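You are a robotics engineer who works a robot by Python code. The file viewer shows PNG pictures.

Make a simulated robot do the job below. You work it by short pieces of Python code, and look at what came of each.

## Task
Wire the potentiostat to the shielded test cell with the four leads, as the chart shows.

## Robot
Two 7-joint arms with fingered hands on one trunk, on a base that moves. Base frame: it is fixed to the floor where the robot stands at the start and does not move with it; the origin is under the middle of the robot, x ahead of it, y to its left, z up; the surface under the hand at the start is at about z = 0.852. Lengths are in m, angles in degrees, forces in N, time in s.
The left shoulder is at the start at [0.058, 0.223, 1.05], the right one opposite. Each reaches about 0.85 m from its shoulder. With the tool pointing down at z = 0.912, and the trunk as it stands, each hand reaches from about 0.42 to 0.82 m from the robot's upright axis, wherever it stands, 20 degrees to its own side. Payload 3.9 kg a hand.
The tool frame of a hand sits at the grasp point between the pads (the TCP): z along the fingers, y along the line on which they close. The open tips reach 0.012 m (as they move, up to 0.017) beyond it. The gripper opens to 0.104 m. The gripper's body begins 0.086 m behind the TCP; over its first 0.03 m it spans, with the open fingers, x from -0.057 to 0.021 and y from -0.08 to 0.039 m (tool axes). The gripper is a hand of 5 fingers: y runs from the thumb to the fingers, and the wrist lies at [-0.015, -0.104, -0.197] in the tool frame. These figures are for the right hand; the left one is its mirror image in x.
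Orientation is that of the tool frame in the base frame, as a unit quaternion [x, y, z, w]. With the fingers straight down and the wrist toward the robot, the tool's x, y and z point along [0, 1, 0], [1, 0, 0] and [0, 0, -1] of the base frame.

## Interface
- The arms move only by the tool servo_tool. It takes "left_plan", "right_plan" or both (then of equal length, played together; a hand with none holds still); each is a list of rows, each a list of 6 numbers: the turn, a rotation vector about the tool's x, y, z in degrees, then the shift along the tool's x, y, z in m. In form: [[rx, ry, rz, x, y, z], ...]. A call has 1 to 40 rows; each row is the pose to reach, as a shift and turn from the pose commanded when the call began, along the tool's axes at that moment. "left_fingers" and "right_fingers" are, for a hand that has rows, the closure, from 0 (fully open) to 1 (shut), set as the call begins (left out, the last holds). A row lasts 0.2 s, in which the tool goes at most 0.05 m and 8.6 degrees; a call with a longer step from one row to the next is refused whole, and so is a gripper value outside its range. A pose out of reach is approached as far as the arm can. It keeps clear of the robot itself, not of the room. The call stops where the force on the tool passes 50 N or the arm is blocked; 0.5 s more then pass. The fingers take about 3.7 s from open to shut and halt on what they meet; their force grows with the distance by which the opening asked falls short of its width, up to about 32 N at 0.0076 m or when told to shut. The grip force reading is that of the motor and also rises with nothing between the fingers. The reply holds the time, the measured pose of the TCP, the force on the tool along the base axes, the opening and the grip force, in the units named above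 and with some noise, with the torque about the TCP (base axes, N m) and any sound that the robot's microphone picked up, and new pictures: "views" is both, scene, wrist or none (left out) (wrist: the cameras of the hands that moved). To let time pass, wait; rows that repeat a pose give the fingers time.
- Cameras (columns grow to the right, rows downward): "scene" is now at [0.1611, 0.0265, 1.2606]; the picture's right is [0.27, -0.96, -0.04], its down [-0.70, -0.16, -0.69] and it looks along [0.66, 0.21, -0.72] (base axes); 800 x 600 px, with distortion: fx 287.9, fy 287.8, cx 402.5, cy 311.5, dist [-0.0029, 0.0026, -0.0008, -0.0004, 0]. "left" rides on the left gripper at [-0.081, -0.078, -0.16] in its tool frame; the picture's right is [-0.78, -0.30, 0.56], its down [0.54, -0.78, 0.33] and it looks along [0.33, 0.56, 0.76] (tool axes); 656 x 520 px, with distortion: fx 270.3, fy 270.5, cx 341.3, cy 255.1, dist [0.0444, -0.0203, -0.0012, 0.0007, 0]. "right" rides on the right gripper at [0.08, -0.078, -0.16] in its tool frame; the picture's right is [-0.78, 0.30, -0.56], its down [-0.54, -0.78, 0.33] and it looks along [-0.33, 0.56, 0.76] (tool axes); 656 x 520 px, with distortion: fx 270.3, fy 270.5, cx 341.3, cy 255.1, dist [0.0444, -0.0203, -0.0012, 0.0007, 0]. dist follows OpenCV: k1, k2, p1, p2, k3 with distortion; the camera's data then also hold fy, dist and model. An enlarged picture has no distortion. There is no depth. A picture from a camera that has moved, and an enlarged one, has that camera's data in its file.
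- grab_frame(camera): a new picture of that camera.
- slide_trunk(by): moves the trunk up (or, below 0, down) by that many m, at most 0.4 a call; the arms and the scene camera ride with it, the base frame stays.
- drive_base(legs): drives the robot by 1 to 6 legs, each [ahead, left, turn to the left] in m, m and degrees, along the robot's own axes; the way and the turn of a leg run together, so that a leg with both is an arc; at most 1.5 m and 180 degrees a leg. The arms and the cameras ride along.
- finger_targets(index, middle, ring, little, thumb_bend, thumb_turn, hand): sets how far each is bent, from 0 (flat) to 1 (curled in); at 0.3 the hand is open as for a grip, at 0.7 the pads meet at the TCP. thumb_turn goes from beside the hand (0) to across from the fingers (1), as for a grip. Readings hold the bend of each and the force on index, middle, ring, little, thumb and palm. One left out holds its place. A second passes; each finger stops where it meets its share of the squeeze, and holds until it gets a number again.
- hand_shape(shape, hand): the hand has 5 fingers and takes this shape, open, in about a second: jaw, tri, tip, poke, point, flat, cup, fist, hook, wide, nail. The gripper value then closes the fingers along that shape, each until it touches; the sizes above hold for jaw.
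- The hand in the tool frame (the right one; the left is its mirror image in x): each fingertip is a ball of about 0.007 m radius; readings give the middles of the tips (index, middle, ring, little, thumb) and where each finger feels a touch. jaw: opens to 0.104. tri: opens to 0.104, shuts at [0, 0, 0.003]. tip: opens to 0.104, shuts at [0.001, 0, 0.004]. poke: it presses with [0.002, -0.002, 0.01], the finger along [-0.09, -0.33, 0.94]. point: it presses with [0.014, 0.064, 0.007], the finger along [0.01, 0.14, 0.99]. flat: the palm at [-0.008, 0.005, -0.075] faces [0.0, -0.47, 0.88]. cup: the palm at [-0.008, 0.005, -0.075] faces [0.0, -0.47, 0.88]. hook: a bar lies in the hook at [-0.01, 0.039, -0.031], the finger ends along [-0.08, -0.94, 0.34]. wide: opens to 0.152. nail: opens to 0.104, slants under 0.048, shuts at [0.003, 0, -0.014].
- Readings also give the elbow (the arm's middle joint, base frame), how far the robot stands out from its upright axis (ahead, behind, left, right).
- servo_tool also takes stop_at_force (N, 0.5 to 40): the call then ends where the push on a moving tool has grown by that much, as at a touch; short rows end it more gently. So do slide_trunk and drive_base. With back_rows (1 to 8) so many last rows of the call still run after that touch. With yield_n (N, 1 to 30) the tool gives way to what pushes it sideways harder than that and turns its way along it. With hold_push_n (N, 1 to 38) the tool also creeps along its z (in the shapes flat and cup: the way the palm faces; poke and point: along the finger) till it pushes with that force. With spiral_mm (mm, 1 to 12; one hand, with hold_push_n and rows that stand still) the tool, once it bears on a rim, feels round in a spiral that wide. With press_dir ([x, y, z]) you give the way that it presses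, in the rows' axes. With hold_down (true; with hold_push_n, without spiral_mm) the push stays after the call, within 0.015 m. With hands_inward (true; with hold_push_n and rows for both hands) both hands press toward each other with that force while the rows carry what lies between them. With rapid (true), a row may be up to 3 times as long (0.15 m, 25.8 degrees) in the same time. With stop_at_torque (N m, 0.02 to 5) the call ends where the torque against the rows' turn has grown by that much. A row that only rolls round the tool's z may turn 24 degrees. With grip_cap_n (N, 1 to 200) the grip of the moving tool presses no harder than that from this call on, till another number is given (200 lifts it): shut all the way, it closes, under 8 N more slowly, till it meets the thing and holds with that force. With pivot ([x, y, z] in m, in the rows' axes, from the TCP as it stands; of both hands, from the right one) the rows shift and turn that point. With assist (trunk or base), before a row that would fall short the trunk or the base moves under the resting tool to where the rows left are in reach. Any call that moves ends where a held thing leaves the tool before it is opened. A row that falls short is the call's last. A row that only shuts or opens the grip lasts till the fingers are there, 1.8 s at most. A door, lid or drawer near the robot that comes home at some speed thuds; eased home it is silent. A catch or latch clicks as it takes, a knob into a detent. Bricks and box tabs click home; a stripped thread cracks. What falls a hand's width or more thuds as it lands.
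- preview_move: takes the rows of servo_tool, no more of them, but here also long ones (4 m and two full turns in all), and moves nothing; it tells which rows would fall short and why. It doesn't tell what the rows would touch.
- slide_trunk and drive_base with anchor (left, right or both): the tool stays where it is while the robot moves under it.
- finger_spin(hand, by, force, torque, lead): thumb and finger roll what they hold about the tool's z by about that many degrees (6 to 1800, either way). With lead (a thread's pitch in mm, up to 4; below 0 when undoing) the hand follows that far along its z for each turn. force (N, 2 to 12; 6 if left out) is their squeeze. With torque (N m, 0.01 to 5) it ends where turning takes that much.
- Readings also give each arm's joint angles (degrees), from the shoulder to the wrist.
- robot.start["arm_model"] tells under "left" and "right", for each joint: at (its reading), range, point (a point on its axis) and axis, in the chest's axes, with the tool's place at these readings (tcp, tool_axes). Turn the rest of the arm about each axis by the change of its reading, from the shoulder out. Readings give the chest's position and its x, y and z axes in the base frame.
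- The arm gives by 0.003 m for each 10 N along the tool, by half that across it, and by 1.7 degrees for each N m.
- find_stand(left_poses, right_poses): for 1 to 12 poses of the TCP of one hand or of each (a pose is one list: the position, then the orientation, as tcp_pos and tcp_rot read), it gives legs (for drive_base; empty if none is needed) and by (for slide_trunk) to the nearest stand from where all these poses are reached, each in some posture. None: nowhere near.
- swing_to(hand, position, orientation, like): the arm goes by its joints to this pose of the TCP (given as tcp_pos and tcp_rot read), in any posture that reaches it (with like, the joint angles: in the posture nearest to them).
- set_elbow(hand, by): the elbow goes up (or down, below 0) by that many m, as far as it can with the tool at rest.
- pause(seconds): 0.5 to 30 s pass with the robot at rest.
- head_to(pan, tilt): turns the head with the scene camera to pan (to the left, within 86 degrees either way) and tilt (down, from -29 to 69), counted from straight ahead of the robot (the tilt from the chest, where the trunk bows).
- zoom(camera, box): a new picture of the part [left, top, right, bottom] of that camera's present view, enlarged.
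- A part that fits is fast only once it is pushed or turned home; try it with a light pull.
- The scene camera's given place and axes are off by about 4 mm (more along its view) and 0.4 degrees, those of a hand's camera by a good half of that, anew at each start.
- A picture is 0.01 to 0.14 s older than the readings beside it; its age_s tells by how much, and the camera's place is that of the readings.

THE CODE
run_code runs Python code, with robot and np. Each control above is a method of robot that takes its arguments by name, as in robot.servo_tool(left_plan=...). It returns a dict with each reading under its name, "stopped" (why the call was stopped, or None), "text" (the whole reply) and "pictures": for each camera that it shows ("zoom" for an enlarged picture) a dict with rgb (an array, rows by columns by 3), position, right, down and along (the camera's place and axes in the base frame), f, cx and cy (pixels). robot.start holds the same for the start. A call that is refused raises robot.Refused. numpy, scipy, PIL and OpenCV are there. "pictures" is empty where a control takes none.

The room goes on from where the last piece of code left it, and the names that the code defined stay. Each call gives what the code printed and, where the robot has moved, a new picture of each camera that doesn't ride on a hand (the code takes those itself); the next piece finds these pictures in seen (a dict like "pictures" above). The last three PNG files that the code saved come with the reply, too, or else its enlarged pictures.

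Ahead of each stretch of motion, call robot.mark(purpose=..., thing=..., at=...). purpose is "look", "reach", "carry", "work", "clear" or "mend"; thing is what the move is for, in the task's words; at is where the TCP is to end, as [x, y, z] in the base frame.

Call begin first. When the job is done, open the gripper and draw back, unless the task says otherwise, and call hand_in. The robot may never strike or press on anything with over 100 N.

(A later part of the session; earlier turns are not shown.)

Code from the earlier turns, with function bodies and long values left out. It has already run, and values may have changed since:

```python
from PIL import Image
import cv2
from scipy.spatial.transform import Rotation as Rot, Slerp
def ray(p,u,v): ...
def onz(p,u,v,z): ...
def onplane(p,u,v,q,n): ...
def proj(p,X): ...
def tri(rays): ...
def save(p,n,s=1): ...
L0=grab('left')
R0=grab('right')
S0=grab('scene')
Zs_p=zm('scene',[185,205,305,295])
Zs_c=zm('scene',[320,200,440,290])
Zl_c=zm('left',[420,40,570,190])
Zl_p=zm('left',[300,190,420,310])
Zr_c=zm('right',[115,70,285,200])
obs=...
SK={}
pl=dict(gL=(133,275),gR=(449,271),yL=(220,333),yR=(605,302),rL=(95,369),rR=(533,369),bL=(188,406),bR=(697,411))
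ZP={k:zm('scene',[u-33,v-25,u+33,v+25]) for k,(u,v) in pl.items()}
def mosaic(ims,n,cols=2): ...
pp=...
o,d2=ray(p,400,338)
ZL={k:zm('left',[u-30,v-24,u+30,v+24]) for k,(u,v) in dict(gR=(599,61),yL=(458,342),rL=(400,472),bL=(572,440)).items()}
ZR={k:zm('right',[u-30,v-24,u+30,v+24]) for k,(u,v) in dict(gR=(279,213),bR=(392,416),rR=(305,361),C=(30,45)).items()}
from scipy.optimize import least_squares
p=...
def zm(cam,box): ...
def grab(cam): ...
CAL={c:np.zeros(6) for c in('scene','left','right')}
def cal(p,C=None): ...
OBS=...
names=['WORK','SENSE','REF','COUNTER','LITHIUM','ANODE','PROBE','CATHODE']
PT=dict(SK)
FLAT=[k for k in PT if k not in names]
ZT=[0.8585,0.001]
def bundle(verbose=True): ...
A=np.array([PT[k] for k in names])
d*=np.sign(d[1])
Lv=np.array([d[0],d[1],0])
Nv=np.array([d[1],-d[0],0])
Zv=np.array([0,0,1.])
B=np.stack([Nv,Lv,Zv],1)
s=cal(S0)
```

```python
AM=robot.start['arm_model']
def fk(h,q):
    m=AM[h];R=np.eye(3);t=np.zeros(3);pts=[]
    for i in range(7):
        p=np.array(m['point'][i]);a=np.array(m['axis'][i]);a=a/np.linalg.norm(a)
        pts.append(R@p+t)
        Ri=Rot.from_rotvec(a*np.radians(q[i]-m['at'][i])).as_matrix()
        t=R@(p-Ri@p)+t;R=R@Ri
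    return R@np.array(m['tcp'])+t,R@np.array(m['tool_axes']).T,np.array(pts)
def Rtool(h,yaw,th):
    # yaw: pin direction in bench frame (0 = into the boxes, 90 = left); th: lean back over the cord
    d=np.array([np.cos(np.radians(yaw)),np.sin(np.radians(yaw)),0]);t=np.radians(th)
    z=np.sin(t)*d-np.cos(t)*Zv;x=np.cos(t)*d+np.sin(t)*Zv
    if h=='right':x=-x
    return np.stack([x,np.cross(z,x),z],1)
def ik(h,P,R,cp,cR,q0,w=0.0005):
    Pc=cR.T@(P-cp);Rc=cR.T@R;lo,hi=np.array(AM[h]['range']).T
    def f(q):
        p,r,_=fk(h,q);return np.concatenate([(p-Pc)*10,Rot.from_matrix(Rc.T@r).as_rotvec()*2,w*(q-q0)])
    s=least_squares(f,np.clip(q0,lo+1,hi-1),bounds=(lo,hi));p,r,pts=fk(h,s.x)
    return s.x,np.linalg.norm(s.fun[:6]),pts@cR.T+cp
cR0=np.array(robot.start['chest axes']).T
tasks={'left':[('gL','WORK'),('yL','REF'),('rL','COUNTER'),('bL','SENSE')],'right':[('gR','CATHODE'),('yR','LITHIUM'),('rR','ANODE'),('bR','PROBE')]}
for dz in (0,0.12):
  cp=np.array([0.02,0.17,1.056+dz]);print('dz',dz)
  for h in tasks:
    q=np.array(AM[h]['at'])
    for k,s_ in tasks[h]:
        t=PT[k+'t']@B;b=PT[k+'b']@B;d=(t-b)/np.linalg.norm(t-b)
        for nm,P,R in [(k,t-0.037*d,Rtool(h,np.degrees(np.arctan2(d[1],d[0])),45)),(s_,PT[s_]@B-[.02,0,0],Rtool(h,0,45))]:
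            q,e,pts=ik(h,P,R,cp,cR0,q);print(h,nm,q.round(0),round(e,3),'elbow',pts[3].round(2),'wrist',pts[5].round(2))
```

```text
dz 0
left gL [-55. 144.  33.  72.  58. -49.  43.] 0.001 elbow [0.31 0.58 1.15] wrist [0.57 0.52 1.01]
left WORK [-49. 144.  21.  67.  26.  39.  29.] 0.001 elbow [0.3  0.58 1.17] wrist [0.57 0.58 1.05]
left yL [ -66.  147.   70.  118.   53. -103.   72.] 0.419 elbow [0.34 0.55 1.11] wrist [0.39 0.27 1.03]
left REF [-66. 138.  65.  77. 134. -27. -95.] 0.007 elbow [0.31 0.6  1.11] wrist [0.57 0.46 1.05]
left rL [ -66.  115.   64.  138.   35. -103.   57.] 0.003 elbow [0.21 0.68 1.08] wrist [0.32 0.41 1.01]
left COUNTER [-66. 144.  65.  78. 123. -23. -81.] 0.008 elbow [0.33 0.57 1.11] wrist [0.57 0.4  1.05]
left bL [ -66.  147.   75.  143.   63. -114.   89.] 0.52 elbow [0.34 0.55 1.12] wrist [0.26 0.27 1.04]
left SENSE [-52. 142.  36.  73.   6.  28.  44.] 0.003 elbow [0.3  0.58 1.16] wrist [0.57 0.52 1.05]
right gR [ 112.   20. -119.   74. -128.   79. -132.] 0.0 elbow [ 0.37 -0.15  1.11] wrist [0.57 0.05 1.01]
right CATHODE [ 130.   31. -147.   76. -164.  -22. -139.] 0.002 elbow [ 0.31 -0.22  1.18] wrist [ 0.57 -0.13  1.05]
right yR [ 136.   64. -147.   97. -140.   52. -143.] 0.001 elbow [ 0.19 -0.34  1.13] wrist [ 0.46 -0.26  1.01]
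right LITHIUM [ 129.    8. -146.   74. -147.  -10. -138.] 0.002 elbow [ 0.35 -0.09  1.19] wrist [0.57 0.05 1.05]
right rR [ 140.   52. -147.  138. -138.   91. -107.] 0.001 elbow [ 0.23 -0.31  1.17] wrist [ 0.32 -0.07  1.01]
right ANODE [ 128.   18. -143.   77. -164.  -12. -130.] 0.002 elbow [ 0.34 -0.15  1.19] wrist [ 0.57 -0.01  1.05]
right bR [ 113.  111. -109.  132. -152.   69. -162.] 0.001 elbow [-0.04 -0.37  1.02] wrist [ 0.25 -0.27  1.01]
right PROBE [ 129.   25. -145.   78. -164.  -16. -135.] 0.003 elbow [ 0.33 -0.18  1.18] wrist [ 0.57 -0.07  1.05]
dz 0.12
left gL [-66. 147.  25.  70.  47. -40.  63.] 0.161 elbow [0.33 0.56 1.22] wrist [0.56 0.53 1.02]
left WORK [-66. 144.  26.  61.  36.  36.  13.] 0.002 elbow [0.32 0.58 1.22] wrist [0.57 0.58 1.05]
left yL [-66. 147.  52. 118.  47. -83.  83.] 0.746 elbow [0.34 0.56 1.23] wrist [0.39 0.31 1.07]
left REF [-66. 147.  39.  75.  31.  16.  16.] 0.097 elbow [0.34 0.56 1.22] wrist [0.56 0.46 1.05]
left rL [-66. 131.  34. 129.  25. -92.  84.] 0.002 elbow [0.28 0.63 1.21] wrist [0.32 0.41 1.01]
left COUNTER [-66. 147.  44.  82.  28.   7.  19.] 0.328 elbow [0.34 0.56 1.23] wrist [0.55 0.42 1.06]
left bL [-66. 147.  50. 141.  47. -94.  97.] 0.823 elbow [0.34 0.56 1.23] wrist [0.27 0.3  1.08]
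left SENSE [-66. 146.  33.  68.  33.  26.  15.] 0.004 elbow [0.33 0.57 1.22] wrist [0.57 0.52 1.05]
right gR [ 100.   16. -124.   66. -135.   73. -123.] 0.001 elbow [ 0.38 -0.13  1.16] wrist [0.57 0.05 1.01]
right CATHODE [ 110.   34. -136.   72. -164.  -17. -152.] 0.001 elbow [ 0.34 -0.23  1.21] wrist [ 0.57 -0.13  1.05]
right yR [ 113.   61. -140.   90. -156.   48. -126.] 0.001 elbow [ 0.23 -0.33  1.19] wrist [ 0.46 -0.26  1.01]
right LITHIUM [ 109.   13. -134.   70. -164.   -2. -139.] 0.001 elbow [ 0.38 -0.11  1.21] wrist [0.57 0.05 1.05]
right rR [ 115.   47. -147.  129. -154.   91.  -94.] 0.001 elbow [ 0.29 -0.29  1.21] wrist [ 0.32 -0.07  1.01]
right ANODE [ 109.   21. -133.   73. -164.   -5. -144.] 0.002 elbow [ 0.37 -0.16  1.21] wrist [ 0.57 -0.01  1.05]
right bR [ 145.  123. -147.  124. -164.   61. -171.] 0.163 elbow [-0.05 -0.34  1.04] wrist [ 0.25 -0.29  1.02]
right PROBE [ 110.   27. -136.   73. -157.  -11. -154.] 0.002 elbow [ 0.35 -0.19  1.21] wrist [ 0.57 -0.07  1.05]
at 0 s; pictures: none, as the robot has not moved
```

```python
def scan(dz,q0s,cl=0.17,cn=0.02,th=45):
  cp=np.array([cn,cl,1.056+dz]);print('dz',dz)
  for h in tasks:
    for k,s_ in tasks[h]:
        t=PT[k+'t']@B;b=PT[k+'b']@B;d=(t-b)/np.linalg.norm(t-b)
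        for nm,P,R in [(k,t-0.037*d,Rtool(h,np.degrees(np.arctan2(d[1],d[0])),th)),(s_,PT[s_]@B-[.02,0,0],Rtool(h,0,th))]:
            q,e,pts=ik(h,P,R,cp,cR0,np.array(q0s[h],float),w=0.0005*np.array([1,1,1,.1,.4,.4,.4]));print(h,nm.ljust(8),q.round(0),round(e,3),'elbow',pts[3].round(2))
scan(0.1,{'left':[60,40,-70,90,60,-50,50],'right':[60,40,-70,90,60,-50,50]})
scan(0.1,{'left':[60,40,-70,90,-110,50,-110],'right':[60,40,-70,90,-110,50,-110]})
```

```text
dz 0.1
left gL       [ 73.  44. -68.  66.  17. -64.  19.] 0.0 elbow [0.28 0.6  1.04]
left WORK     [  70.   46.  -55.   63.  106.  -50. -110.] 0.001 elbow [0.27 0.62 1.04]
left yL       [  87.   23. -101.  104.   32. -115.   68.] 0.001 elbow [0.36 0.5  1.08]
left REF      [ 72.  39. -60.  73.  90. -42. -88.] 0.0 elbow [0.3  0.58 1.03]
left rL       [  57.   63.  -73.  132.    8. -104.   46.] 0.0 elbow [0.18 0.67 1.04]
left COUNTER  [ 73.  34. -64.  75.  82. -40. -78.] 0.0 elbow [0.32 0.56 1.03]
left bL       [ 104.    8. -126.  130.   59. -115.  110.] 0.001 elbow [0.38 0.42 1.16]
left SENSE    [ 71.  43. -57.  69.  99. -46. -99.] 0.001 elbow [0.28 0.6  1.04]
right gR       [ 75.  21. -73.  68.  10. -87.  31.] 0.0 elbow [ 0.35 -0.15  1.03]
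right CATHODE  [ 72.  39. -60.  73.  90. -42. -89.] 0.0 elbow [ 0.3  -0.25  1.03]
right yR       [ 63.  68. -67.  91.  20. -59.  23.] 0.0 elbow [ 0.18 -0.35  1.07]
right LITHIUM  [ 77.  20. -70.  71.  67. -38. -60.] 0.0 elbow [ 0.35 -0.15  1.03]
right rR       [  57.   62.  -73.  132.    8. -104.   46.] 0.0 elbow [ 0.19 -0.34  1.04]
right ANODE    [ 75.  28. -67.  74.  74. -39. -68.] 0.0 elbow [ 0.33 -0.19  1.03]
right bR       [ 53. 102. -81. 126.   6. -59.  54.] 0.0 elbow [ 0.03 -0.38  1.19]
right PROBE    [ 73.  34. -64.  75.  82. -40. -78.] 0.0 elbow [ 0.31 -0.22  1.03]
dz 0.1
left gL       [  74.   44.  -70.   66. -162.   64. -160.] 0.0 elbow [0.28 0.6  1.05]
left WORK     [ 113.   41. -142.   63. -164.  -33. -154.] 0.001 elbow [0.31 0.6  1.19]
left yL       [  87.   23. -101.  104. -148.  115. -112.] 0.001 elbow [0.36 0.5  1.08]
left REF      [ 114.   34. -138.   73. -164.  -17. -150.] 0.001 elbow [0.33 0.56 1.2 ]
left rL       [  84.   64. -105.  132. -164.  101. -121.] 0.003 elbow [0.21 0.68 1.1 ]
left COUNTER  [ 113.   28. -136.   75. -164.  -11. -146.] 0.001 elbow [0.35 0.53 1.2 ]
left bL       [ 104.    8. -126.  130. -121.  115.  -70.] 0.001 elbow [0.38 0.42 1.17]
left SENSE    [ 114.   38. -140.   69. -164.  -24. -152.] 0.001 elbow [0.32 0.58 1.2 ]
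right gR       [  79.   21.  -81.   68. -164.   86. -145.] 0.0 elbow [ 0.35 -0.16  1.04]
right CATHODE  [ 114.   34. -138.   73. -164.  -17. -150.] 0.001 elbow [ 0.33 -0.23  1.2 ]
right yR       [  64.   68.  -68.   91. -160.   59. -157.] 0.0 elbow [ 0.18 -0.35  1.07]
right LITHIUM  [ 112.   13. -135.   71. -164.   -2. -136.] 0.002 elbow [ 0.38 -0.11  1.21]
right rR       [  84.   63. -104.  132. -164.  102. -121.] 0.002 elbow [ 0.22 -0.34  1.1 ]
right ANODE    [ 113.   21. -135.   74. -164.   -6. -142.] 0.001 elbow [ 0.36 -0.16  1.21]
right bR       [ 146.  123. -146.  126. -164.   65. -172.] 0.104 elbow [-0.05 -0.34  1.02]
right PROBE    [ 113.   28. -136.   75. -164.  -11. -146.] 0.001 elbow [ 0.35 -0.2   1.2 ]
at 0 s; pictures: none, as the robot has not moved
```

```python
q0={'left':[70,40,-75,90,50,-60,0],'right':[70,40,-75,90,50,-60,0]}
scan(0.0,q0,cl=0.09,cn=0.02)
scan(0.1,q0,cl=0.09,cn=0.02)
```

```text
dz 0.0
left gL       [ 83.  51. -68.  63.  29. -62.   5.] 0.0 elbow [0.27 0.55 0.99]
left WORK     [  84.   50.  -57.   53.  113.  -64. -114.] 0.0 elbow [0.28 0.55 1.  ]
left yL       [  99.   39.  -97.  116.   39. -115.   59.] 0.001 elbow [0.33 0.5  1.04]
left REF      [ 82.  47. -60.  71. 102. -54. -94.] 0.0 elbow [0.29 0.54 0.99]
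left rL       [ 72.  82. -71. 135.  27. -93.  37.] 0.0 elbow [0.12 0.63 1.03]
left COUNTER  [ 83.  43. -62.  75.  94. -51. -84.] 0.0 elbow [0.3  0.52 0.99]
left bL       [ 120.   29. -121.  144.   63. -115.   97.] 0.069 elbow [0.34 0.45 1.15]
left SENSE    [  83.   50.  -58.   64.  108.  -58. -104.] 0.0 elbow [0.28 0.55 0.99]
right gR       [ 86.  11. -74.  67.  16. -98.  29.] 0.0 elbow [ 0.38 -0.18  0.98]
right CATHODE  [ 85.  34. -65.  78.  82. -48. -68.] 0.0 elbow [ 0.33 -0.3   0.98]
right yR       [ 76.  65. -67. 104.  27. -79.  19.] 0.0 elbow [ 0.2  -0.42  0.99]
right LITHIUM  [ 89.  10. -71.  67.  66. -46. -50.] 0.0 elbow [ 0.38 -0.17  0.99]
right rR       [ 107.   47. -108.  136.   42. -115.   69.] 0.001 elbow [ 0.3  -0.36  1.08]
right ANODE    [ 87.  19. -69.  73.  70. -47. -54.] 0.0 elbow [ 0.37 -0.22  0.99]
right bR       [ 72. 101. -76. 143.  26. -81.  39.] 0.001 elbow [ 0.02 -0.46  1.07]
right PROBE    [ 86.  27. -67.  77.  75. -47. -61.] 0.0 elbow [ 0.35 -0.27  0.99]
dz 0.1
left gL       [ 76.  48. -72.  57.  24. -53.  14.] 0.0 elbow [0.28 0.54 1.06]
left WORK     [  75.   48.  -59.   49.  119.  -57. -125.] 0.0 elbow [0.27 0.54 1.06]
left yL       [  68.   37.  -78.  111.   11. -115.   47.] 0.0 elbow [0.29 0.49 1.01]
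left REF      [  73.   46.  -62.   67.  106.  -45. -104.] 0.0 elbow [0.28 0.53 1.05]
left rL       [ 62.  78. -80. 129.  11. -87.  48.] 0.0 elbow [0.13 0.63 1.1 ]
left COUNTER  [ 74.  42. -65.  72.  97. -41. -92.] 0.0 elbow [0.29 0.52 1.05]
left bL       [ 104.   26. -132.  139.   45. -115.  104.] 0.001 elbow [0.36 0.44 1.16]
left SENSE    [  73.   48.  -60.   60.  113.  -50. -115.] 0.0 elbow [0.27 0.54 1.06]
right gR       [ 78.   9. -77.  60.  12. -90.  35.] 0.0 elbow [ 0.36 -0.17  1.03]
right CATHODE  [ 76.  33. -69.  75.  82. -37. -74.] 0.0 elbow [ 0.32 -0.3   1.04]
right yR       [ 68.  62. -74.  99.  17. -71.  30.] 0.0 elbow [ 0.2  -0.42  1.07]
right LITHIUM  [ 80.   9. -75.  63.  62. -36. -52.] 0.0 elbow [ 0.37 -0.17  1.05]
right rR       [  81.   47. -101.  130.   19. -115.   64.] 0.002 elbow [ 0.28 -0.36  1.07]
right ANODE    [ 79.  18. -74.  69.  67. -36. -57.] 0.0 elbow [ 0.36 -0.22  1.04]
right bR       [ 59.  93. -86. 136.   6. -78.  54.] 0.001 elbow [ 0.06 -0.46  1.15]
right PROBE    [ 78.  26. -72.  73.  73. -36. -64.] 0.0 elbow [ 0.34 -0.26  1.04]
at 0 s; pictures: none, as the robot has not moved
```

```python
def show(r,hs=('left','right')):
    global last
    last=r
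    print('t',r.get('time_s'),'stopped:',r['stopped'],{k:v for k,v in r.items() if 'sound' in k or 'heard' in k})
    for h in hs:
        print(h,'P',np.array(r[h+'_tcp_pos'])@B,'F',(np.array(r[h+'_wrist_force'])@B).round(1),'w',r[h+'_grip_width'],'gf',r[h+'_finger_force'],r[h+'_finger forces'],'q',r[h+'_joint angles'],'elb',(np.array(r[h+'_elbow'])@B).round(2))
robot.mark(purpose='reach',thing='green lead',at=list(map(float,PT['gRt']+0.037*Lv)))
r=robot.drive_base(legs=[[-0.017,0.138,13.3]]);print(r['stopped'],r['robot x, y, heading'])
r=robot.slide_trunk(by=0.1)
r=robot.head_to(pan=0,tilt=40)
r=robot.hand_shape(shape='tip',hand='left');r=robot.hand_shape(shape='tip',hand='right');show(r);print(r['text'])
L1=grab('left');R1=grab('right');save(L1,'a.png');save(R1,'b.png')
```

```text
None [-0.0336, 0.1376, 13.0]
t 6.9 stopped: None {}
left P [0.4113 0.6108 1.243 ] F [ 1.  -0.6 -0.5] w 0.1042 gf 0.2 [0.0, 0.0, 0.0, 0.1, 0.0, 0.1] q [5.7, 114.1, 25.4, 89.4, 110.1, -79.5, 9.7] elb [0.04 0.66 1.3 ]
right P [0.4356 0.169  1.2442] F [-0.6 -1.  -0.3] w 0.1032 gf 0.0 [0.0, 0.1, 0.0, 0.0, 0.1, 0.0] q [126.2, 10.9, -77.5, 87.7, -94.0, 101.8, -104.0] elb [ 0.29 -0.13  1.34]
time_s: 6.9
left_tcp_pos: [0.2558, 0.6905, 1.243]
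left_tcp_rot: [0.622, 0.783, 0.0, 0.001]
left_wrist_force: [1.1, -0.4, -0.5]
left_wrist_torque: [0.0, -0.03, -0.03]
left_grip_width: 0.1042
left_finger_force: 0.2
left_shape: tip
left_bend: [0.3, 0.93, 0.95, 0.96, 0.3, 0.97]
left_finger forces: [0.0, 0.0, 0.0, 0.1, 0.0, 0.1]
left_fingertips: [[0.0004, 0.0579, 0.0022], [0.0087, -0.0041, -0.0469], [0.0253, -0.0078, -0.0555], [0.0358, -0.0092, -0.0612], [0.0003, -0.0596, 0.0016]]
left_joint angles: [5.7, 114.1, 25.4, 89.4, 110.1, -79.5, 9.7]
left_elbow: [-0.114, 0.6482, 1.3005]
right_tcp_pos: [0.3835, 0.2669, 1.2442]
right_tcp_rot: [0.621, 0.784, -0.003, 0.0]
right_wrist_force: [-0.4, -1.1, -0.3]
right_wrist_torque: [0.01, 0.0, 0.02]
right_grip_width: 0.1032
right_finger_force: 0.0
right_shape: tip
right_bend: [0.31, 0.92, 0.93, 0.92, 0.3, 0.97]
right_finger forces: [0.0, 0.1, 0.0, 0.0, 0.1, 0.0]
right_fingertips: [[0.0003, 0.0581, 0.0037], [-0.0095, -0.0045, -0.0453], [-0.0243, -0.0073, -0.0517], [-0.0374, -0.0087, -0.056], [0.001, -0.0587, 0.0025]]
right_joint angles: [126.2, 10.9, -77.5, 87.7, -94.0, 101.8, -104.0]
right_elbow: [0.314, -0.0589, 1.3418]
trunk travel left (down, up): [-0.274, 0.117]
robot x, y, heading: [-0.0336, 0.1375, 13.0]
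stands out: [0.502, 0.382, 0.589, 0.328]
chest position: [-0.0475, 0.1339, 1.1602]
chest axes: [[0.973, 0.2253, -0.0508], [-0.2257, 0.9742, -0.0021], [0.049, 0.0135, 0.9987]]
head pan, tilt: [-0.1, 40.0]
at 7 s; pictures: scene, a.png, b.png
```

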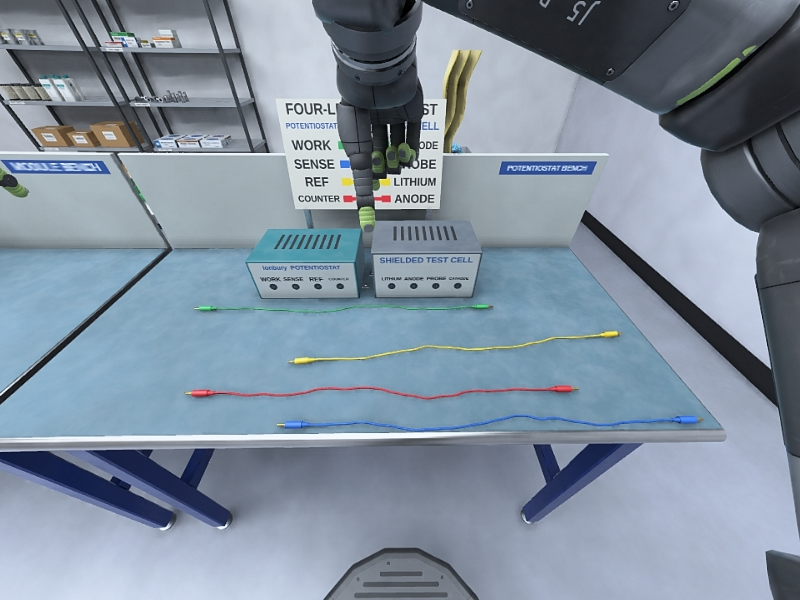

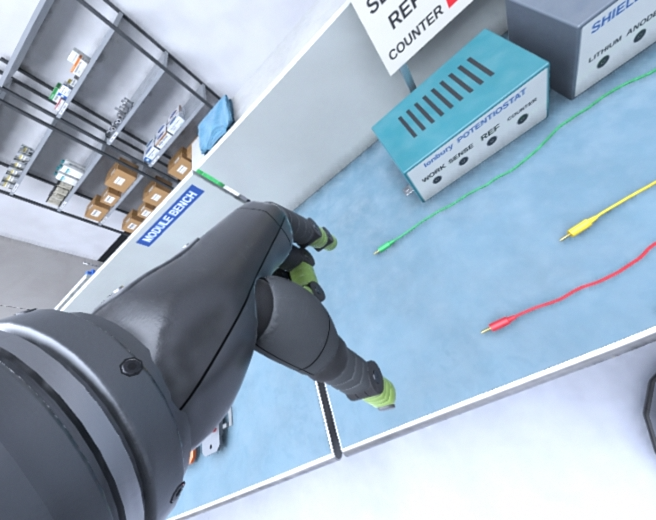

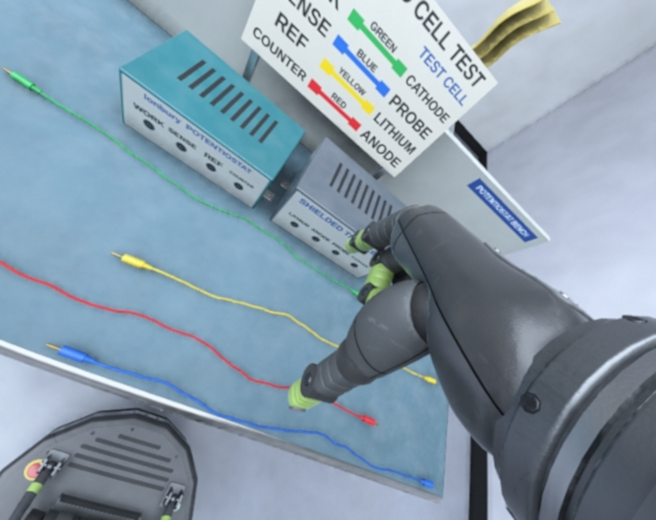

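```python
SZ={'scene':(800,600),'left':(656,520),'right':(656,520)}
def zat(cam,X,w=None,full=None):
    full=full or grab(cam);u,v=proj(cal(full),X)[0];W,H=SZ[cam];w=w or W/7;h=w*H/W
    u=np.clip(u,w/2,W-w/2);v=np.clip(v,h/2,H-h/2)
    return zm(cam,[u-w/2,v-h/2,u+w/2,v+h/2])
def rectify(p,X0,ex,ey,half,res):
    g=np.arange(-half[0],half[0]+res/2,res);k=np.arange(-half[1],half[1]+res/2,res)
    G=X0+g[None,:,None]*ex+k[:,None,None]*ey
    uv=proj(cal(p),G.reshape(-1,3)).reshape(len(k),len(g),2).astype(np.float32)
    return cv2.remap(p['rgb'],uv[...,0],uv[...,1],cv2.INTER_LINEAR),G
def findsock(p,k):
    im,G=rectify(p,PT[k],-Lv,-Zv,(.022,.022),.0002);g=im.astype(float).mean(2)
    thr=(np.percentile(g,8)+np.percentile(g,70))/2;m=(g<thr).astype(np.uint8)
    cs,_=cv2.findContours(m,cv2.RETR_EXTERNAL,cv2.CHAIN_APPROX_NONE);c=max(cs,key=cv2.contourArea)
    (x,y),(a,b),_=cv2.fitEllipse(c);X=G[0,0]-Lv*x*.0002-Zv*y*.0002
    return X,proj(cal(p),X)[0],(a*.2,b*.2)
NEW=[]
for cam,ks in (('scene',names),('left',names[:6]),('right',names[:6])):
    f=grab(cam)
    for k in ks:
        p=zat(cam,PT[k],full=f);X,uv,ab=findsock(p,k);print(cam,k,((X-PT[k])@B*1000).round(1),np.round(ab,1));NEW.append((k,p,*uv))
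for k in names[:6]: print(k,(tri([ray(cal(p),u,v) for kk,p,u,v in NEW if kk==k])[0]-PT[k])@B*1000)
```

```text
scene WORK [0.  0.2 0.8] [19.9 20. ]
scene SENSE [0.  0.3 0.6] [19.9 20. ]
scene REF [0.  0.2 0.6] [19.9 20. ]
scene COUNTER [0.  0.3 0.8] [19.9 20. ]
scene LITHIUM [-0.   0.3  0.6] [19.9 20. ]
scene ANODE [0.  0.3 0.5] [19.9 20. ]
scene PROBE [0.  0.3 0.6] [19.9 20. ]
scene CATHODE [0.  0.5 0.7] [19.9 20. ]
left WORK [-0.   0.   3.4] [19.7 19.8]
left SENSE [0.  0.4 3.5] [19.7 19.8]
left REF [0.  0.4 3.5] [19.8 19.8]
left COUNTER [0.  0.7 3.6] [19.7 19.8]
left LITHIUM [0.  1.1 3.8] [19.7 19.8]
left ANODE [0.  1.3 3.8] [19.6 19.8]
right WORK [0.  1.1 3.1] [19.6 19.8]
right SENSE [0.  1.4 3.2] [19.6 19.7]
right REF [0.  1.7 3.2] [19.6 19.7]
right COUNTER [0.  1.9 3.3] [19.5 19.7]
right LITHIUM [0.  2.7 3.4] [19.5 19.7]
right ANODE [0.  3.1 3.1] [19.5 19.6]
WORK [0.5112 0.5128 1.6865]
SENSE [0.6732 0.7114 1.4932]
REF [0.6018 0.6883 1.5628]
COUNTER [0.7637 0.7784 1.5519]
LITHIUM [0.9356 0.8171 1.3334]
ANODE [0.906  0.9151 1.2546]
at 7 s; pictures: 057_zoom.png, 058_zoom.png, 059_zoom.png
```

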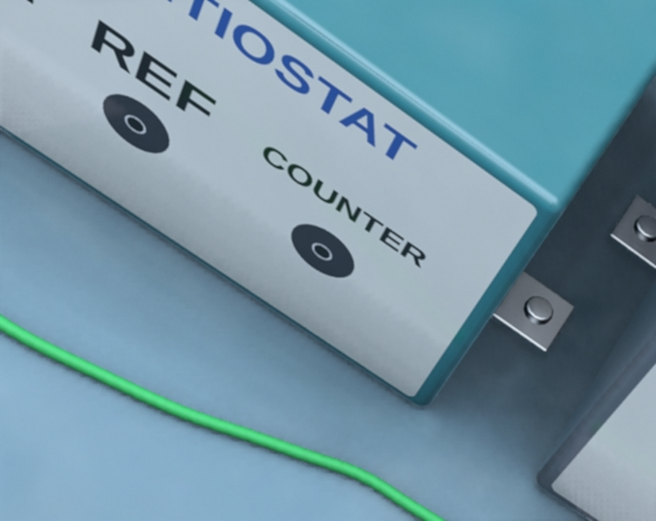

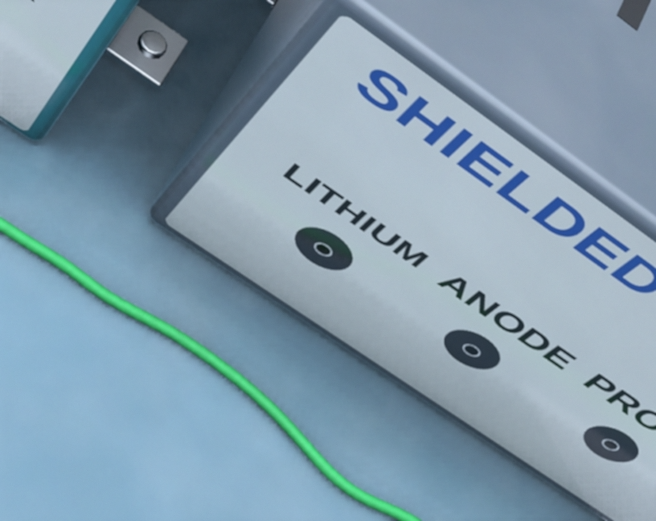

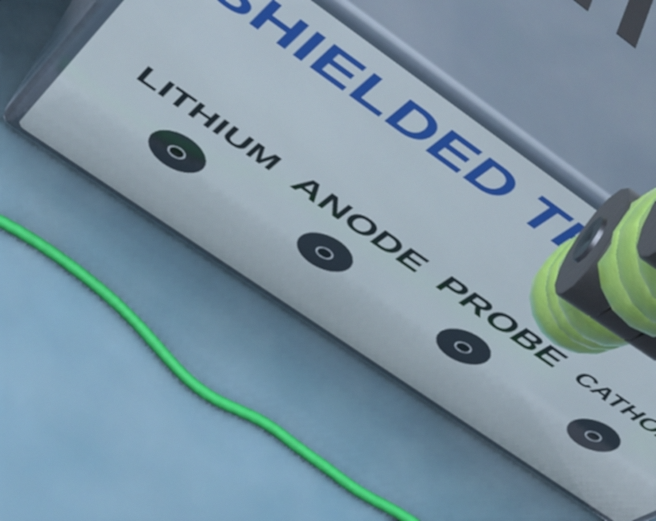

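```python
for i in range(3):
    p=grab('right');print(p['position'],p['along'],p['right'])
OBS+=NEW
e=bundle();print(e.round(1))
A=np.array([PT[k] for k in names]);d=np.linalg.svd(A[:,:2]-A[:,:2].mean(0))[2][0];d*=np.sign(d[1]);print(np.degrees(np.arctan2(-d[0],d[1])))
for k in PT: print(k,PT[k]@B)
p=zm('right',[250,190,430,430]);save(p,'a.png')
p=zm('scene',[300,80,460,240]);save(p,'b.png')
```

```text
[0.2902 0.3293 1.4054] [ 0.6153 -0.2037 -0.7615] [ 0.4656 -0.6857  0.5596]
[0.2902 0.3293 1.4054] [ 0.6153 -0.2037 -0.7615] [ 0.4656 -0.6857  0.5596]
[0.2902 0.3293 1.4054] [ 0.6153 -0.2037 -0.7615] [ 0.4656 -0.6857  0.5596]
rms mm 0.3783851803391801 max 0.8660022056594414 WORK z 0.8580546961815924
scene [-0.4446  2.3235 -4.1123] [0.4451 0.2967 0.2151]
left [-2.1226  0.5191 -0.0665] [-0.1036 -0.0851  0.2743]
right [-1.7472 -1.0174 -1.4567] [-0.1447  0.1872  0.205 ]
[0.4 0.3 0.3 0.2 0.2 0.2 0.4 0.1 0.1 0.3 0.4 0.2 0.2 0.4 0.1 0.5 0.3 0.2 0.7 0.5 0.5 0.  0.  0.3 0.2 0.2 0.2 0.  0.  0.2 0.3 0.  0.  0.2 0.1 0.1 0.3 0.8 0.8
 0.1 0.2 0.2 0.2 0.2 0.1 0.5 0.6 0.2 0.4 0.  0.  0.1 0.1 0.1 0.2 0.2 0.1 0.1 0.9 0.8 0.7 0.5 0.4 0.3 0.3 0.5 0.6 0.6 0.7 0.7]
13.332485504167174
WORK [0.7256 0.4792 0.8969]
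SENSE [0.7253 0.4191 0.8968]
REF [0.725  0.359  0.8968]
COUNTER [0.7247 0.2988 0.8968]
LITHIUM [0.724  0.1586 0.8967]
ANODE [0.7238 0.0985 0.8967]
PROBE [0.7233 0.0384 0.8967]
CATHODE [ 0.7229 -0.0218  0.8966]
gLt [0.6838 0.6918 0.8581]
gLb [0.683  0.6306 0.8581]
gRt [ 0.6793 -0.1183  0.8579]
gRb [ 0.6794 -0.058   0.8579]
yLt [0.4998 0.3912 0.8581]
yLb [0.5057 0.3308 0.8581]
yRt [ 0.5754 -0.413   0.8581]
yRb [ 0.5697 -0.3527  0.8581]
rLt [0.4236 0.5776 0.8581]
rLb [0.4236 0.5168 0.8581]
rRt [ 0.4211 -0.231   0.8581]
rRb [ 0.4213 -0.1703  0.858 ]
bLt [0.3541 0.3709 0.8581]
bLb [0.354  0.3104 0.858 ]
bRt [ 0.3504 -0.4364  0.8581]
bRb [ 0.3508 -0.3757  0.8581]
at 7 s; pictures: a.png, b.png
```

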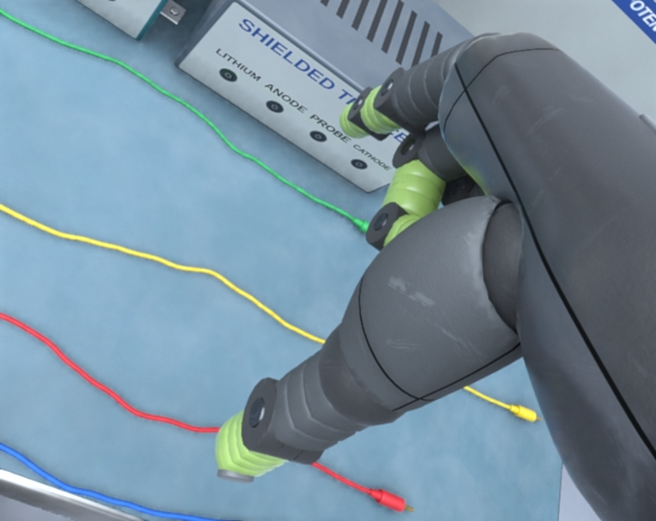

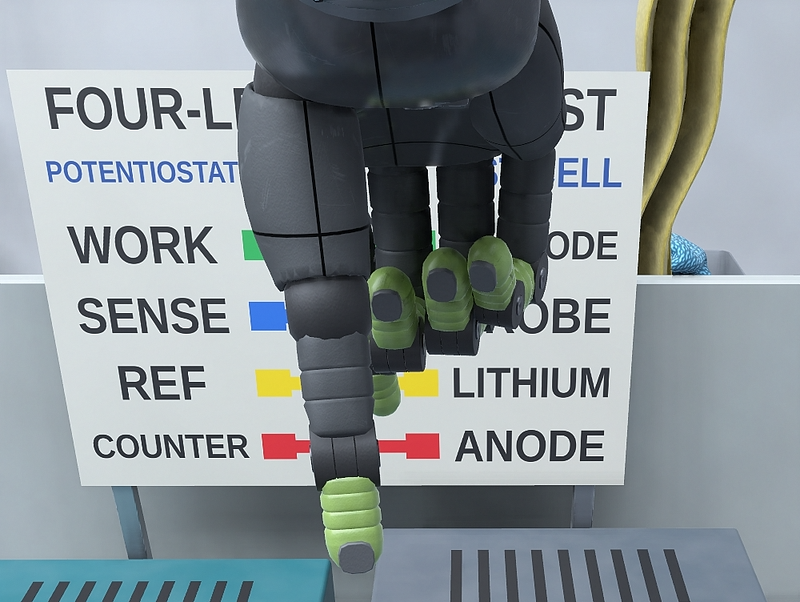

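```python
SOFF=dict(zip(names,[.5,.44,.38,.32,.18,.12,.06,0]))
def shot(p): return (p['cam'],)+tuple(np.round(p['position'],5))+tuple(np.round(p['along'],5))
def bundle():
    keys=[k for k in PT if k not in names];cams=list(CAL);shots=sorted({shot(o[1]) for o in OBS});ns=len(shots)
    def unpack(x):
        C={c:x[6*i:6*i+6] for i,c in enumerate(cams)}
        P={k:x[23+3*i:26+3*i] for i,k in enumerate(keys)}
        l=np.array([-np.sin(x[22]),np.cos(x[22]),0])
        for k in names:P[k]=x[19:22]+l*SOFF[k]
        return C,x[18],P,x[-6*ns:].reshape(-1,6)
    pre=[]
    for k,p,u,v in OBS:
        M=np.stack([p['right'],p['down'],p['along']],1);o,d=ray(p,u,v)
        pre.append((k,shots.index(shot(p)),o,M,np.linalg.solve(M,d)))
    si=np.array([a[1] for a in pre]);O=np.array([a[2] for a in pre]);MM=np.array([a[3] for a in pre]);DC=np.array([a[4] for a in pre])
    def res(x):
        C,z,P,S=unpack(x);T=np.array([C[s[0]] for s in shots])+S
        X=np.array([P[a[0]] for a in pre]);dd=np.einsum('nij,nj->ni',MM,Rot.from_rotvec(T[si,3:]).apply(DC))
        r=list((np.cross(X-O-np.einsum('nij,nj->ni',MM,T[si,:3]),dd)/0.0002).ravel())
        for c in cams:
            s=1 if c=='scene' else .6
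            r+=list(C[c][:3]/(0.003*s))+list(C[c][3:]/(0.005*s))
        for s,v in zip(shots,S): r+=list(v[:3]/0.0003)+list(v[3:]/(0.002 if s[0]!='scene' else 0.0007))
        r+=[(P[k][2]-z)/0.0002 for k in FLAT]+[(z-ZT[0])/ZT[1]]
        return np.array(r)
    x0=np.concatenate([CAL[c] for c in cams]+[[ZT[0]],PT['CATHODE'],[0.236]]+[PT[k] for k in keys]+[np.zeros(6*ns)])
    s=least_squares(res,x0,x_scale=0.001);C,z,P,S=unpack(s.x);CAL.update(C);PT.update(P)
    e=np.linalg.norm(s.fun[:3*len(OBS)].reshape(-1,3),axis=1)*0.2
    print('rms mm',np.sqrt((e**2).mean()),'max',e.max(),'z',z,'heading',np.degrees(s.x[22]))
    for c in cams: print(c,C[c][:3]*1000,np.degrees(C[c][3:]))
    for a,v in zip(shots,S): print('  ',a[0],(v[:3]*1000).round(1),np.degrees(v[3:]).round(2))
    return s.x[22]
hd=bundle()
Nv=np.array([np.cos(hd),np.sin(hd),0]);Lv=np.array([-np.sin(hd),np.cos(hd),0]);B=np.stack([Nv,Lv,Zv],1)
for k in PT: print(k,PT[k]@B)
def chest(r): return np.array(r['chest position'])@B,B.T@np.array(r['chest axes']).T
cp,cR=chest(last)
SW={'left':(np.array([.60,.64,.99]),Rtool('left',90,40)),'right':(np.array([.52,-.10,1.06]),Rtool('right',-90,40))}
QS={}
for h in SW:
    q,e,_=ik(h,*SW[h],cp,cR,np.array([70,40,-80,90,40,-60,10.]),w=0.0005*np.array([1,1,1,.1,.4,.4,.4]));QS[h]=q;print(h,q.round(),e)
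    qa=np.array(last[h+'_joint angles'])
    for s in np.linspace(0,1,9):
        p,_,pts=fk(h,qa+(q-qa)*s);print('   ',(cR@p+cp).round(2),(cR@pts[3]+cp).round(2))
```

```text
rms mm 0.10754968292365485 max 0.22906464717449332 z 0.858352149391858 heading 13.539534362236687
scene [ 1.1562  1.3045 -3.3357] [0.3451 0.2824 0.0721]
left [-1.2315  0.8546  0.6334] [-0.0913  0.0766  0.0864]
right [-0.2951 -0.2881 -0.1566] [-0.0936  0.1223  0.0196]
   left [0. 0. 0.] [-0.08  0.01  0.07]
   left [-0.1 -0.  -0. ] [ 0.04  0.02 -0.03]
   right [ 0.1  0.1 -0.2] [-0.11  0.04 -0.01]
   right [-0.1 -0.1  0.1] [0.06 0.01 0.02]
   scene [ 0.  0. -0.] [-0.01  0.   -0.  ]
   scene [ 0. -0. -0.] [0.01 0.   0.01]
WORK [0.7231 0.4783 0.8964]
SENSE [0.7231 0.4183 0.8964]
REF [0.7231 0.3583 0.8964]
COUNTER [0.7231 0.2983 0.8964]
LITHIUM [0.7231 0.1583 0.8964]
ANODE [0.7231 0.0983 0.8964]
PROBE [0.7231 0.0383 0.8964]
CATHODE [ 0.7231 -0.0217  0.8964]
gLt [0.6795 0.6881 0.8584]
gLb [0.6791 0.6274 0.8584]
gRt [ 0.6795 -0.1184  0.8584]
gRb [ 0.6793 -0.0582  0.8583]
yLt [0.4982 0.3893 0.8584]
yLb [0.5043 0.3292 0.8584]
yRt [ 0.5774 -0.4134  0.8584]
yRb [ 0.5715 -0.353   0.8584]
rLt [0.4216 0.5744 0.8584]
rLb [0.4218 0.514  0.8584]
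rRt [ 0.4224 -0.2319  0.8584]
rRb [ 0.4224 -0.1712  0.8583]
bLt [0.3531 0.3688 0.8584]
bLb [0.3531 0.3084 0.8583]
bRt [ 0.3529 -0.4378  0.8583]
bRb [ 0.3531 -0.377   0.8584]
left [ 80.  58. -72.  83.  34. -74.  15.] 0.00010334198628414328
    [0.41 0.61 1.25] [0.04 0.66 1.3 ]
    [0.4  0.68 1.2 ] [0.03 0.67 1.26]
    [0.4  0.72 1.14] [0.03 0.68 1.22]
    [0.41 0.75 1.08] [0.04 0.69 1.18]
    [0.43 0.75 1.03] [0.06 0.69 1.15]
    [0.46 0.74 0.99] [0.09 0.68 1.12]
    [0.51 0.71 0.96] [0.13 0.67 1.11]
    [0.55 0.68 0.97] [0.17 0.65 1.11]
    [0.6  0.64 0.99] [0.21 0.63 1.12]
right [  90.   35.  -75.  106.   37. -115.   38.] 0.00026556897686425555
    [0.43 0.17 1.25] [ 0.29 -0.13  1.34]
    [0.39 0.27 1.24] [ 0.3  -0.15  1.32]
    [0.36 0.32 1.31] [ 0.31 -0.16  1.29]
    [0.39 0.32 1.4 ] [ 0.32 -0.18  1.27]
    [0.47 0.26 1.45] [ 0.32 -0.2   1.25]
    [0.58 0.17 1.41] [ 0.32 -0.21  1.22]
    [0.63 0.06 1.3 ] [ 0.32 -0.23  1.2 ]
    [ 0.61 -0.03  1.16] [ 0.31 -0.24  1.17]
    [ 0.52 -0.1   1.06] [ 0.3  -0.26  1.15]
at 7 s; pictures: none, as the robot has not moved
```

```python
def pose(h,r=None):
    r=r or last
    return np.array(r[h+'_tcp_pos'])@B,B.T@Rot.from_quat(r[h+'_tcp_rot']).as_matrix()
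def W(P): return [float(v) for v in B@np.array(P)]
def swing(h,P,R,like):
    return robot.swing_to(hand=h,position=W(P),orientation=[float(v) for v in Rot.from_matrix(B@R).as_quat()],like=[float(v) for v in like])
SW['right']=(np.array([.57,-.10,1.07]),Rtool('right',-80,40))
QS['right']=ik('right',*SW['right'],cp,cR,np.array([70,40,-80,90,40,-60,10.]),w=0.0005*np.array([1,1,1,.1,.4,.4,.4]))[0];print(QS)
CMD={}
for h in ('right','left'):
    robot.mark(purpose='reach',thing='green lead',at=W(SW[h][0]))
    try:
        r=swing(h,*SW[h],QS[h]);CMD[h]=SW[h];show(r)
    except robot.Refused as e: print(h,'refused',e)
```

```text
{'left': array([ 79.7675,  58.3714, -72.0117,  83.3767,  34.4526, -73.9832,  14.7036]), 'right': array([  87.8725,   34.1347,  -70.2737,   99.4163,   34.2739, -103.8581,   24.2532])}
t 12.7 stopped: None {}
left P [0.4108 0.6113 1.2429] F [-1.3 -0.8 -0.6] w 0.1042 gf 0.1 [0.0, 0.0, 0.1, 0.1, 0.1, 0.1] q [5.8, 114.0, 25.4, 89.2, 110.2, -79.6, 9.5] elb [0.04 0.66 1.3 ]
right P [ 0.5688 -0.0989  1.0704] F [ 0.4  0.  -0.3] w 0.104 gf 0.1 [0.0, 0.0, 0.0, 0.0, 0.0, 0.1] q [85.8, 33.7, -67.0, 99.7, 32.4, -105.2, 22.4] elb [ 0.3  -0.25  1.13]
t 16.1 stopped: None {}
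left P [0.6011 0.6416 0.9891] F [1.3 0.5 0.3] w 0.1042 gf 0.1 [0.0, 0.1, 0.0, 0.1, 0.0, 0.0] q [78.0, 58.2, -68.8, 83.9, 33.8, -75.1, 13.4] elb [0.21 0.63 1.11]
right P [ 0.569  -0.0988  1.0705] F [0.2 0.1 0.4] w 0.104 gf 0.1 [0.1, 0.0, 0.1, 0.0, 0.1, 0.0] q [85.9, 33.7, -66.9, 100.0, 32.5, -105.5, 22.4] elb [ 0.3  -0.25  1.13]
at 16 s; pictures: scene
```

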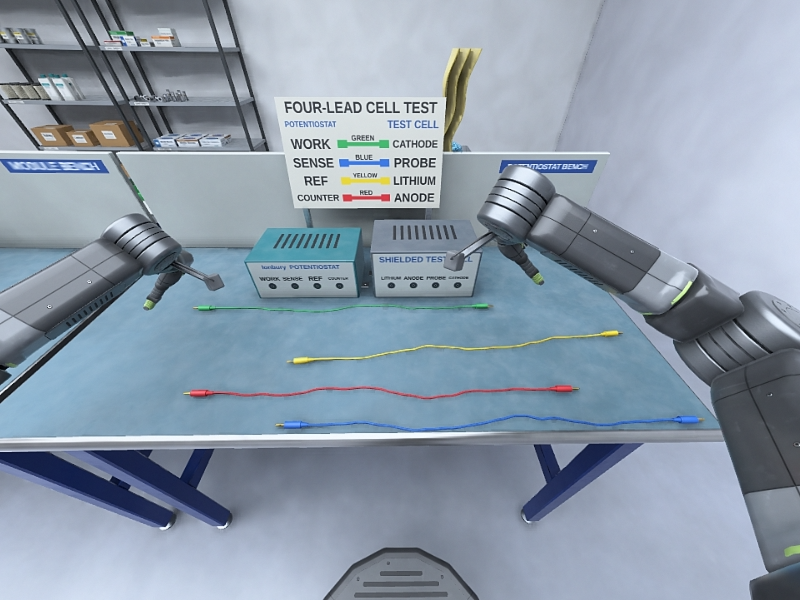

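```python
L2=grab('left');R2=grab('right');S2=grab('scene')
def draw(p,pts,col=(255,0,255)):
    im=p['rgb'].copy()
    for uv in proj(cal(p),np.array(pts)):
        if np.all(np.abs(uv)<5000): cv2.drawMarker(im,tuple(int(round(x)) for x in uv),col,cv2.MARKER_CROSS,9,1)
    return im
mosaic([draw(L2,list(PT.values())),draw(R2,list(PT.values()))],'a.png')
a=zat('left',(PT['gLt']+PT['gLb'])/2,200,L2);b=zat('right',(PT['gRt']+PT['gRb'])/2,120,R2)
mosaic([draw(a,[PT['gLt'],PT['gLb']]),draw(b,[PT['gRt'],PT['gRb']])],'b.png')
c=zm('scene',[420,160,580,300]);Image.fromarray(draw(c,[R2['position'],R2['position']-.02*Zv,last['right_tcp_pos']])).save('c.png')
```

```text
at 16 s; pictures: a.png, b.png, c.png
```

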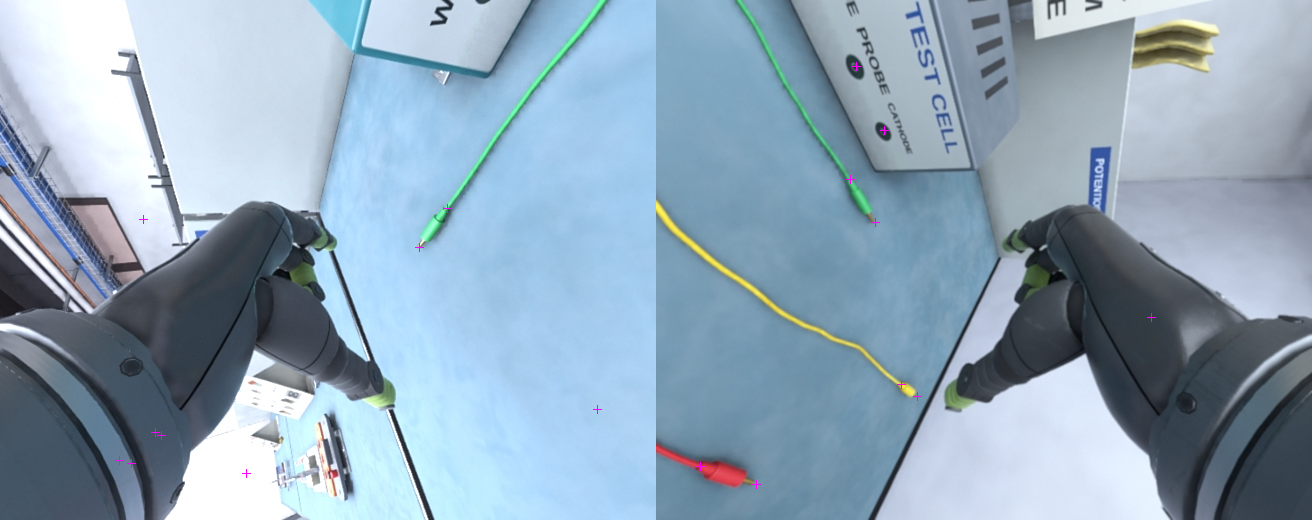

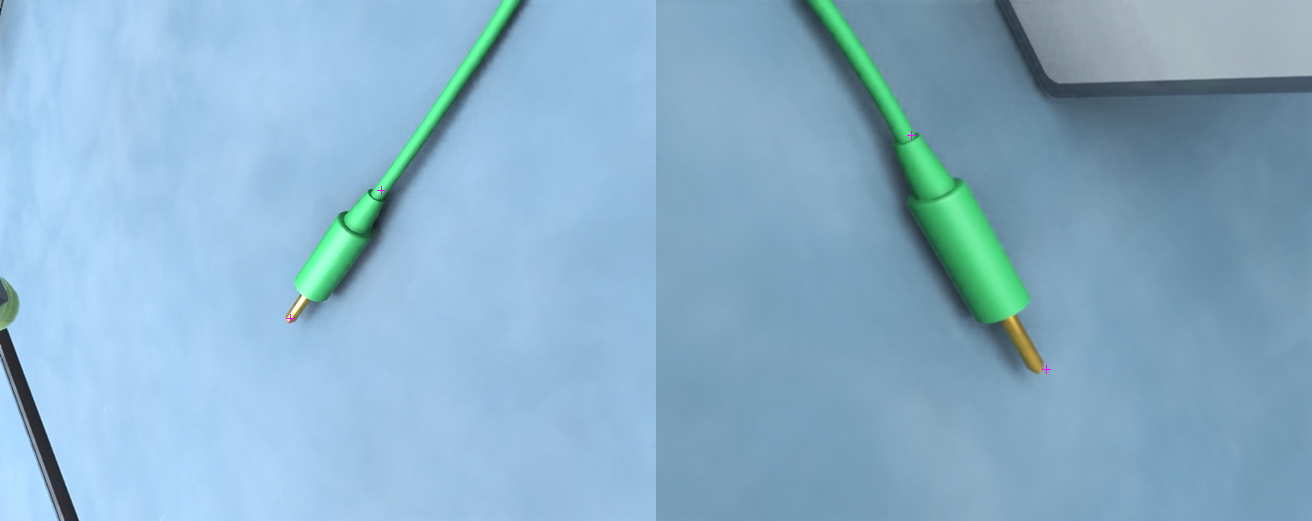

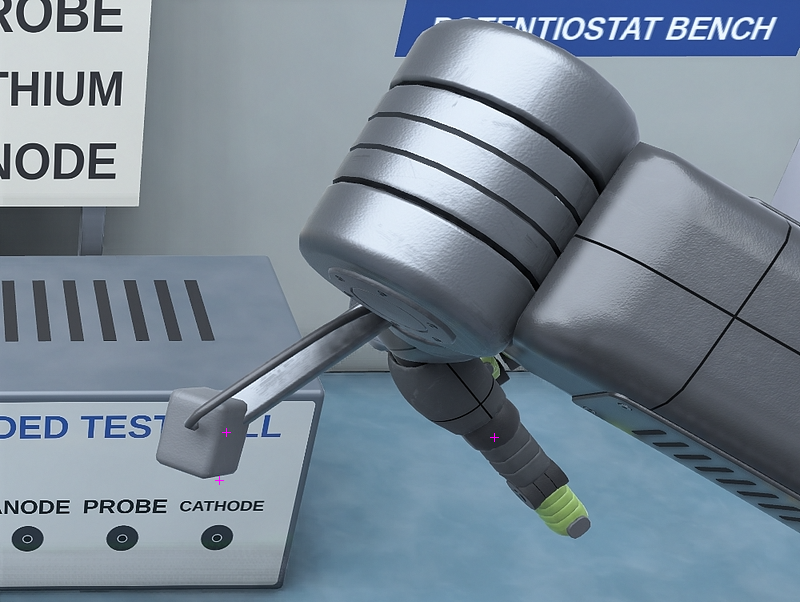

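```python
p=cal(zm('scene',[300,80,460,240]));Rw=Rot.from_quat([0.621,0.784,-0.003,0]).as_matrix();Pw=np.array([0.3835,0.2669,1.2442])
for nm,uv,y in [('thumb',(354,545),-.0587),('littletip',(492,262),-.0087),('littlePIP',(546,302),.025),('littleDIP',(527,328),.008),('ring',(478,353),.012),('mid',(424,370),.015),('littleMCP',(562,120),.0),('palm',(566,60),-.02)]:
    X=Rw.T@(onplane(p,*uv,Pw+Rw[:,1]*y,Rw[:,1])-Pw);print(nm,X,[round(float((-X[0]+.001)*np.cos(np.radians(t))+(X[2]-.004)*np.sin(np.radians(t))),4) for t in (35,40,45,50)])
p=zm('right',[330,180,470,320]);save(p,'a.png');ZH=p
```

```text
thumb [-0.0006 -0.0587  0.004 ] [0.0013, 0.0012, 0.0011, 0.001]
littletip [-0.0383 -0.0087 -0.0527] [-0.0003, -0.0063, -0.0123, -0.0182]
littlePIP [-0.0553  0.025  -0.0339] [0.0244, 0.0188, 0.013, 0.0072]
littleDIP [-0.049   0.008  -0.0314] [0.0206, 0.0155, 0.0103, 0.005]
ring [-0.0346  0.012  -0.0233] [0.0134, 0.0097, 0.0058, 0.0019]
mid [-0.0179  0.015  -0.0175] [0.0032, 0.0007, -0.0018, -0.0043]
littleMCP [-0.0563 -0.     -0.0833] [-0.0031, -0.0122, -0.0212, -0.03]
palm [-0.0553 -0.02   -0.0976] [-0.0122, -0.0222, -0.0321, -0.0417]
at 16 s; pictures: a.png
```

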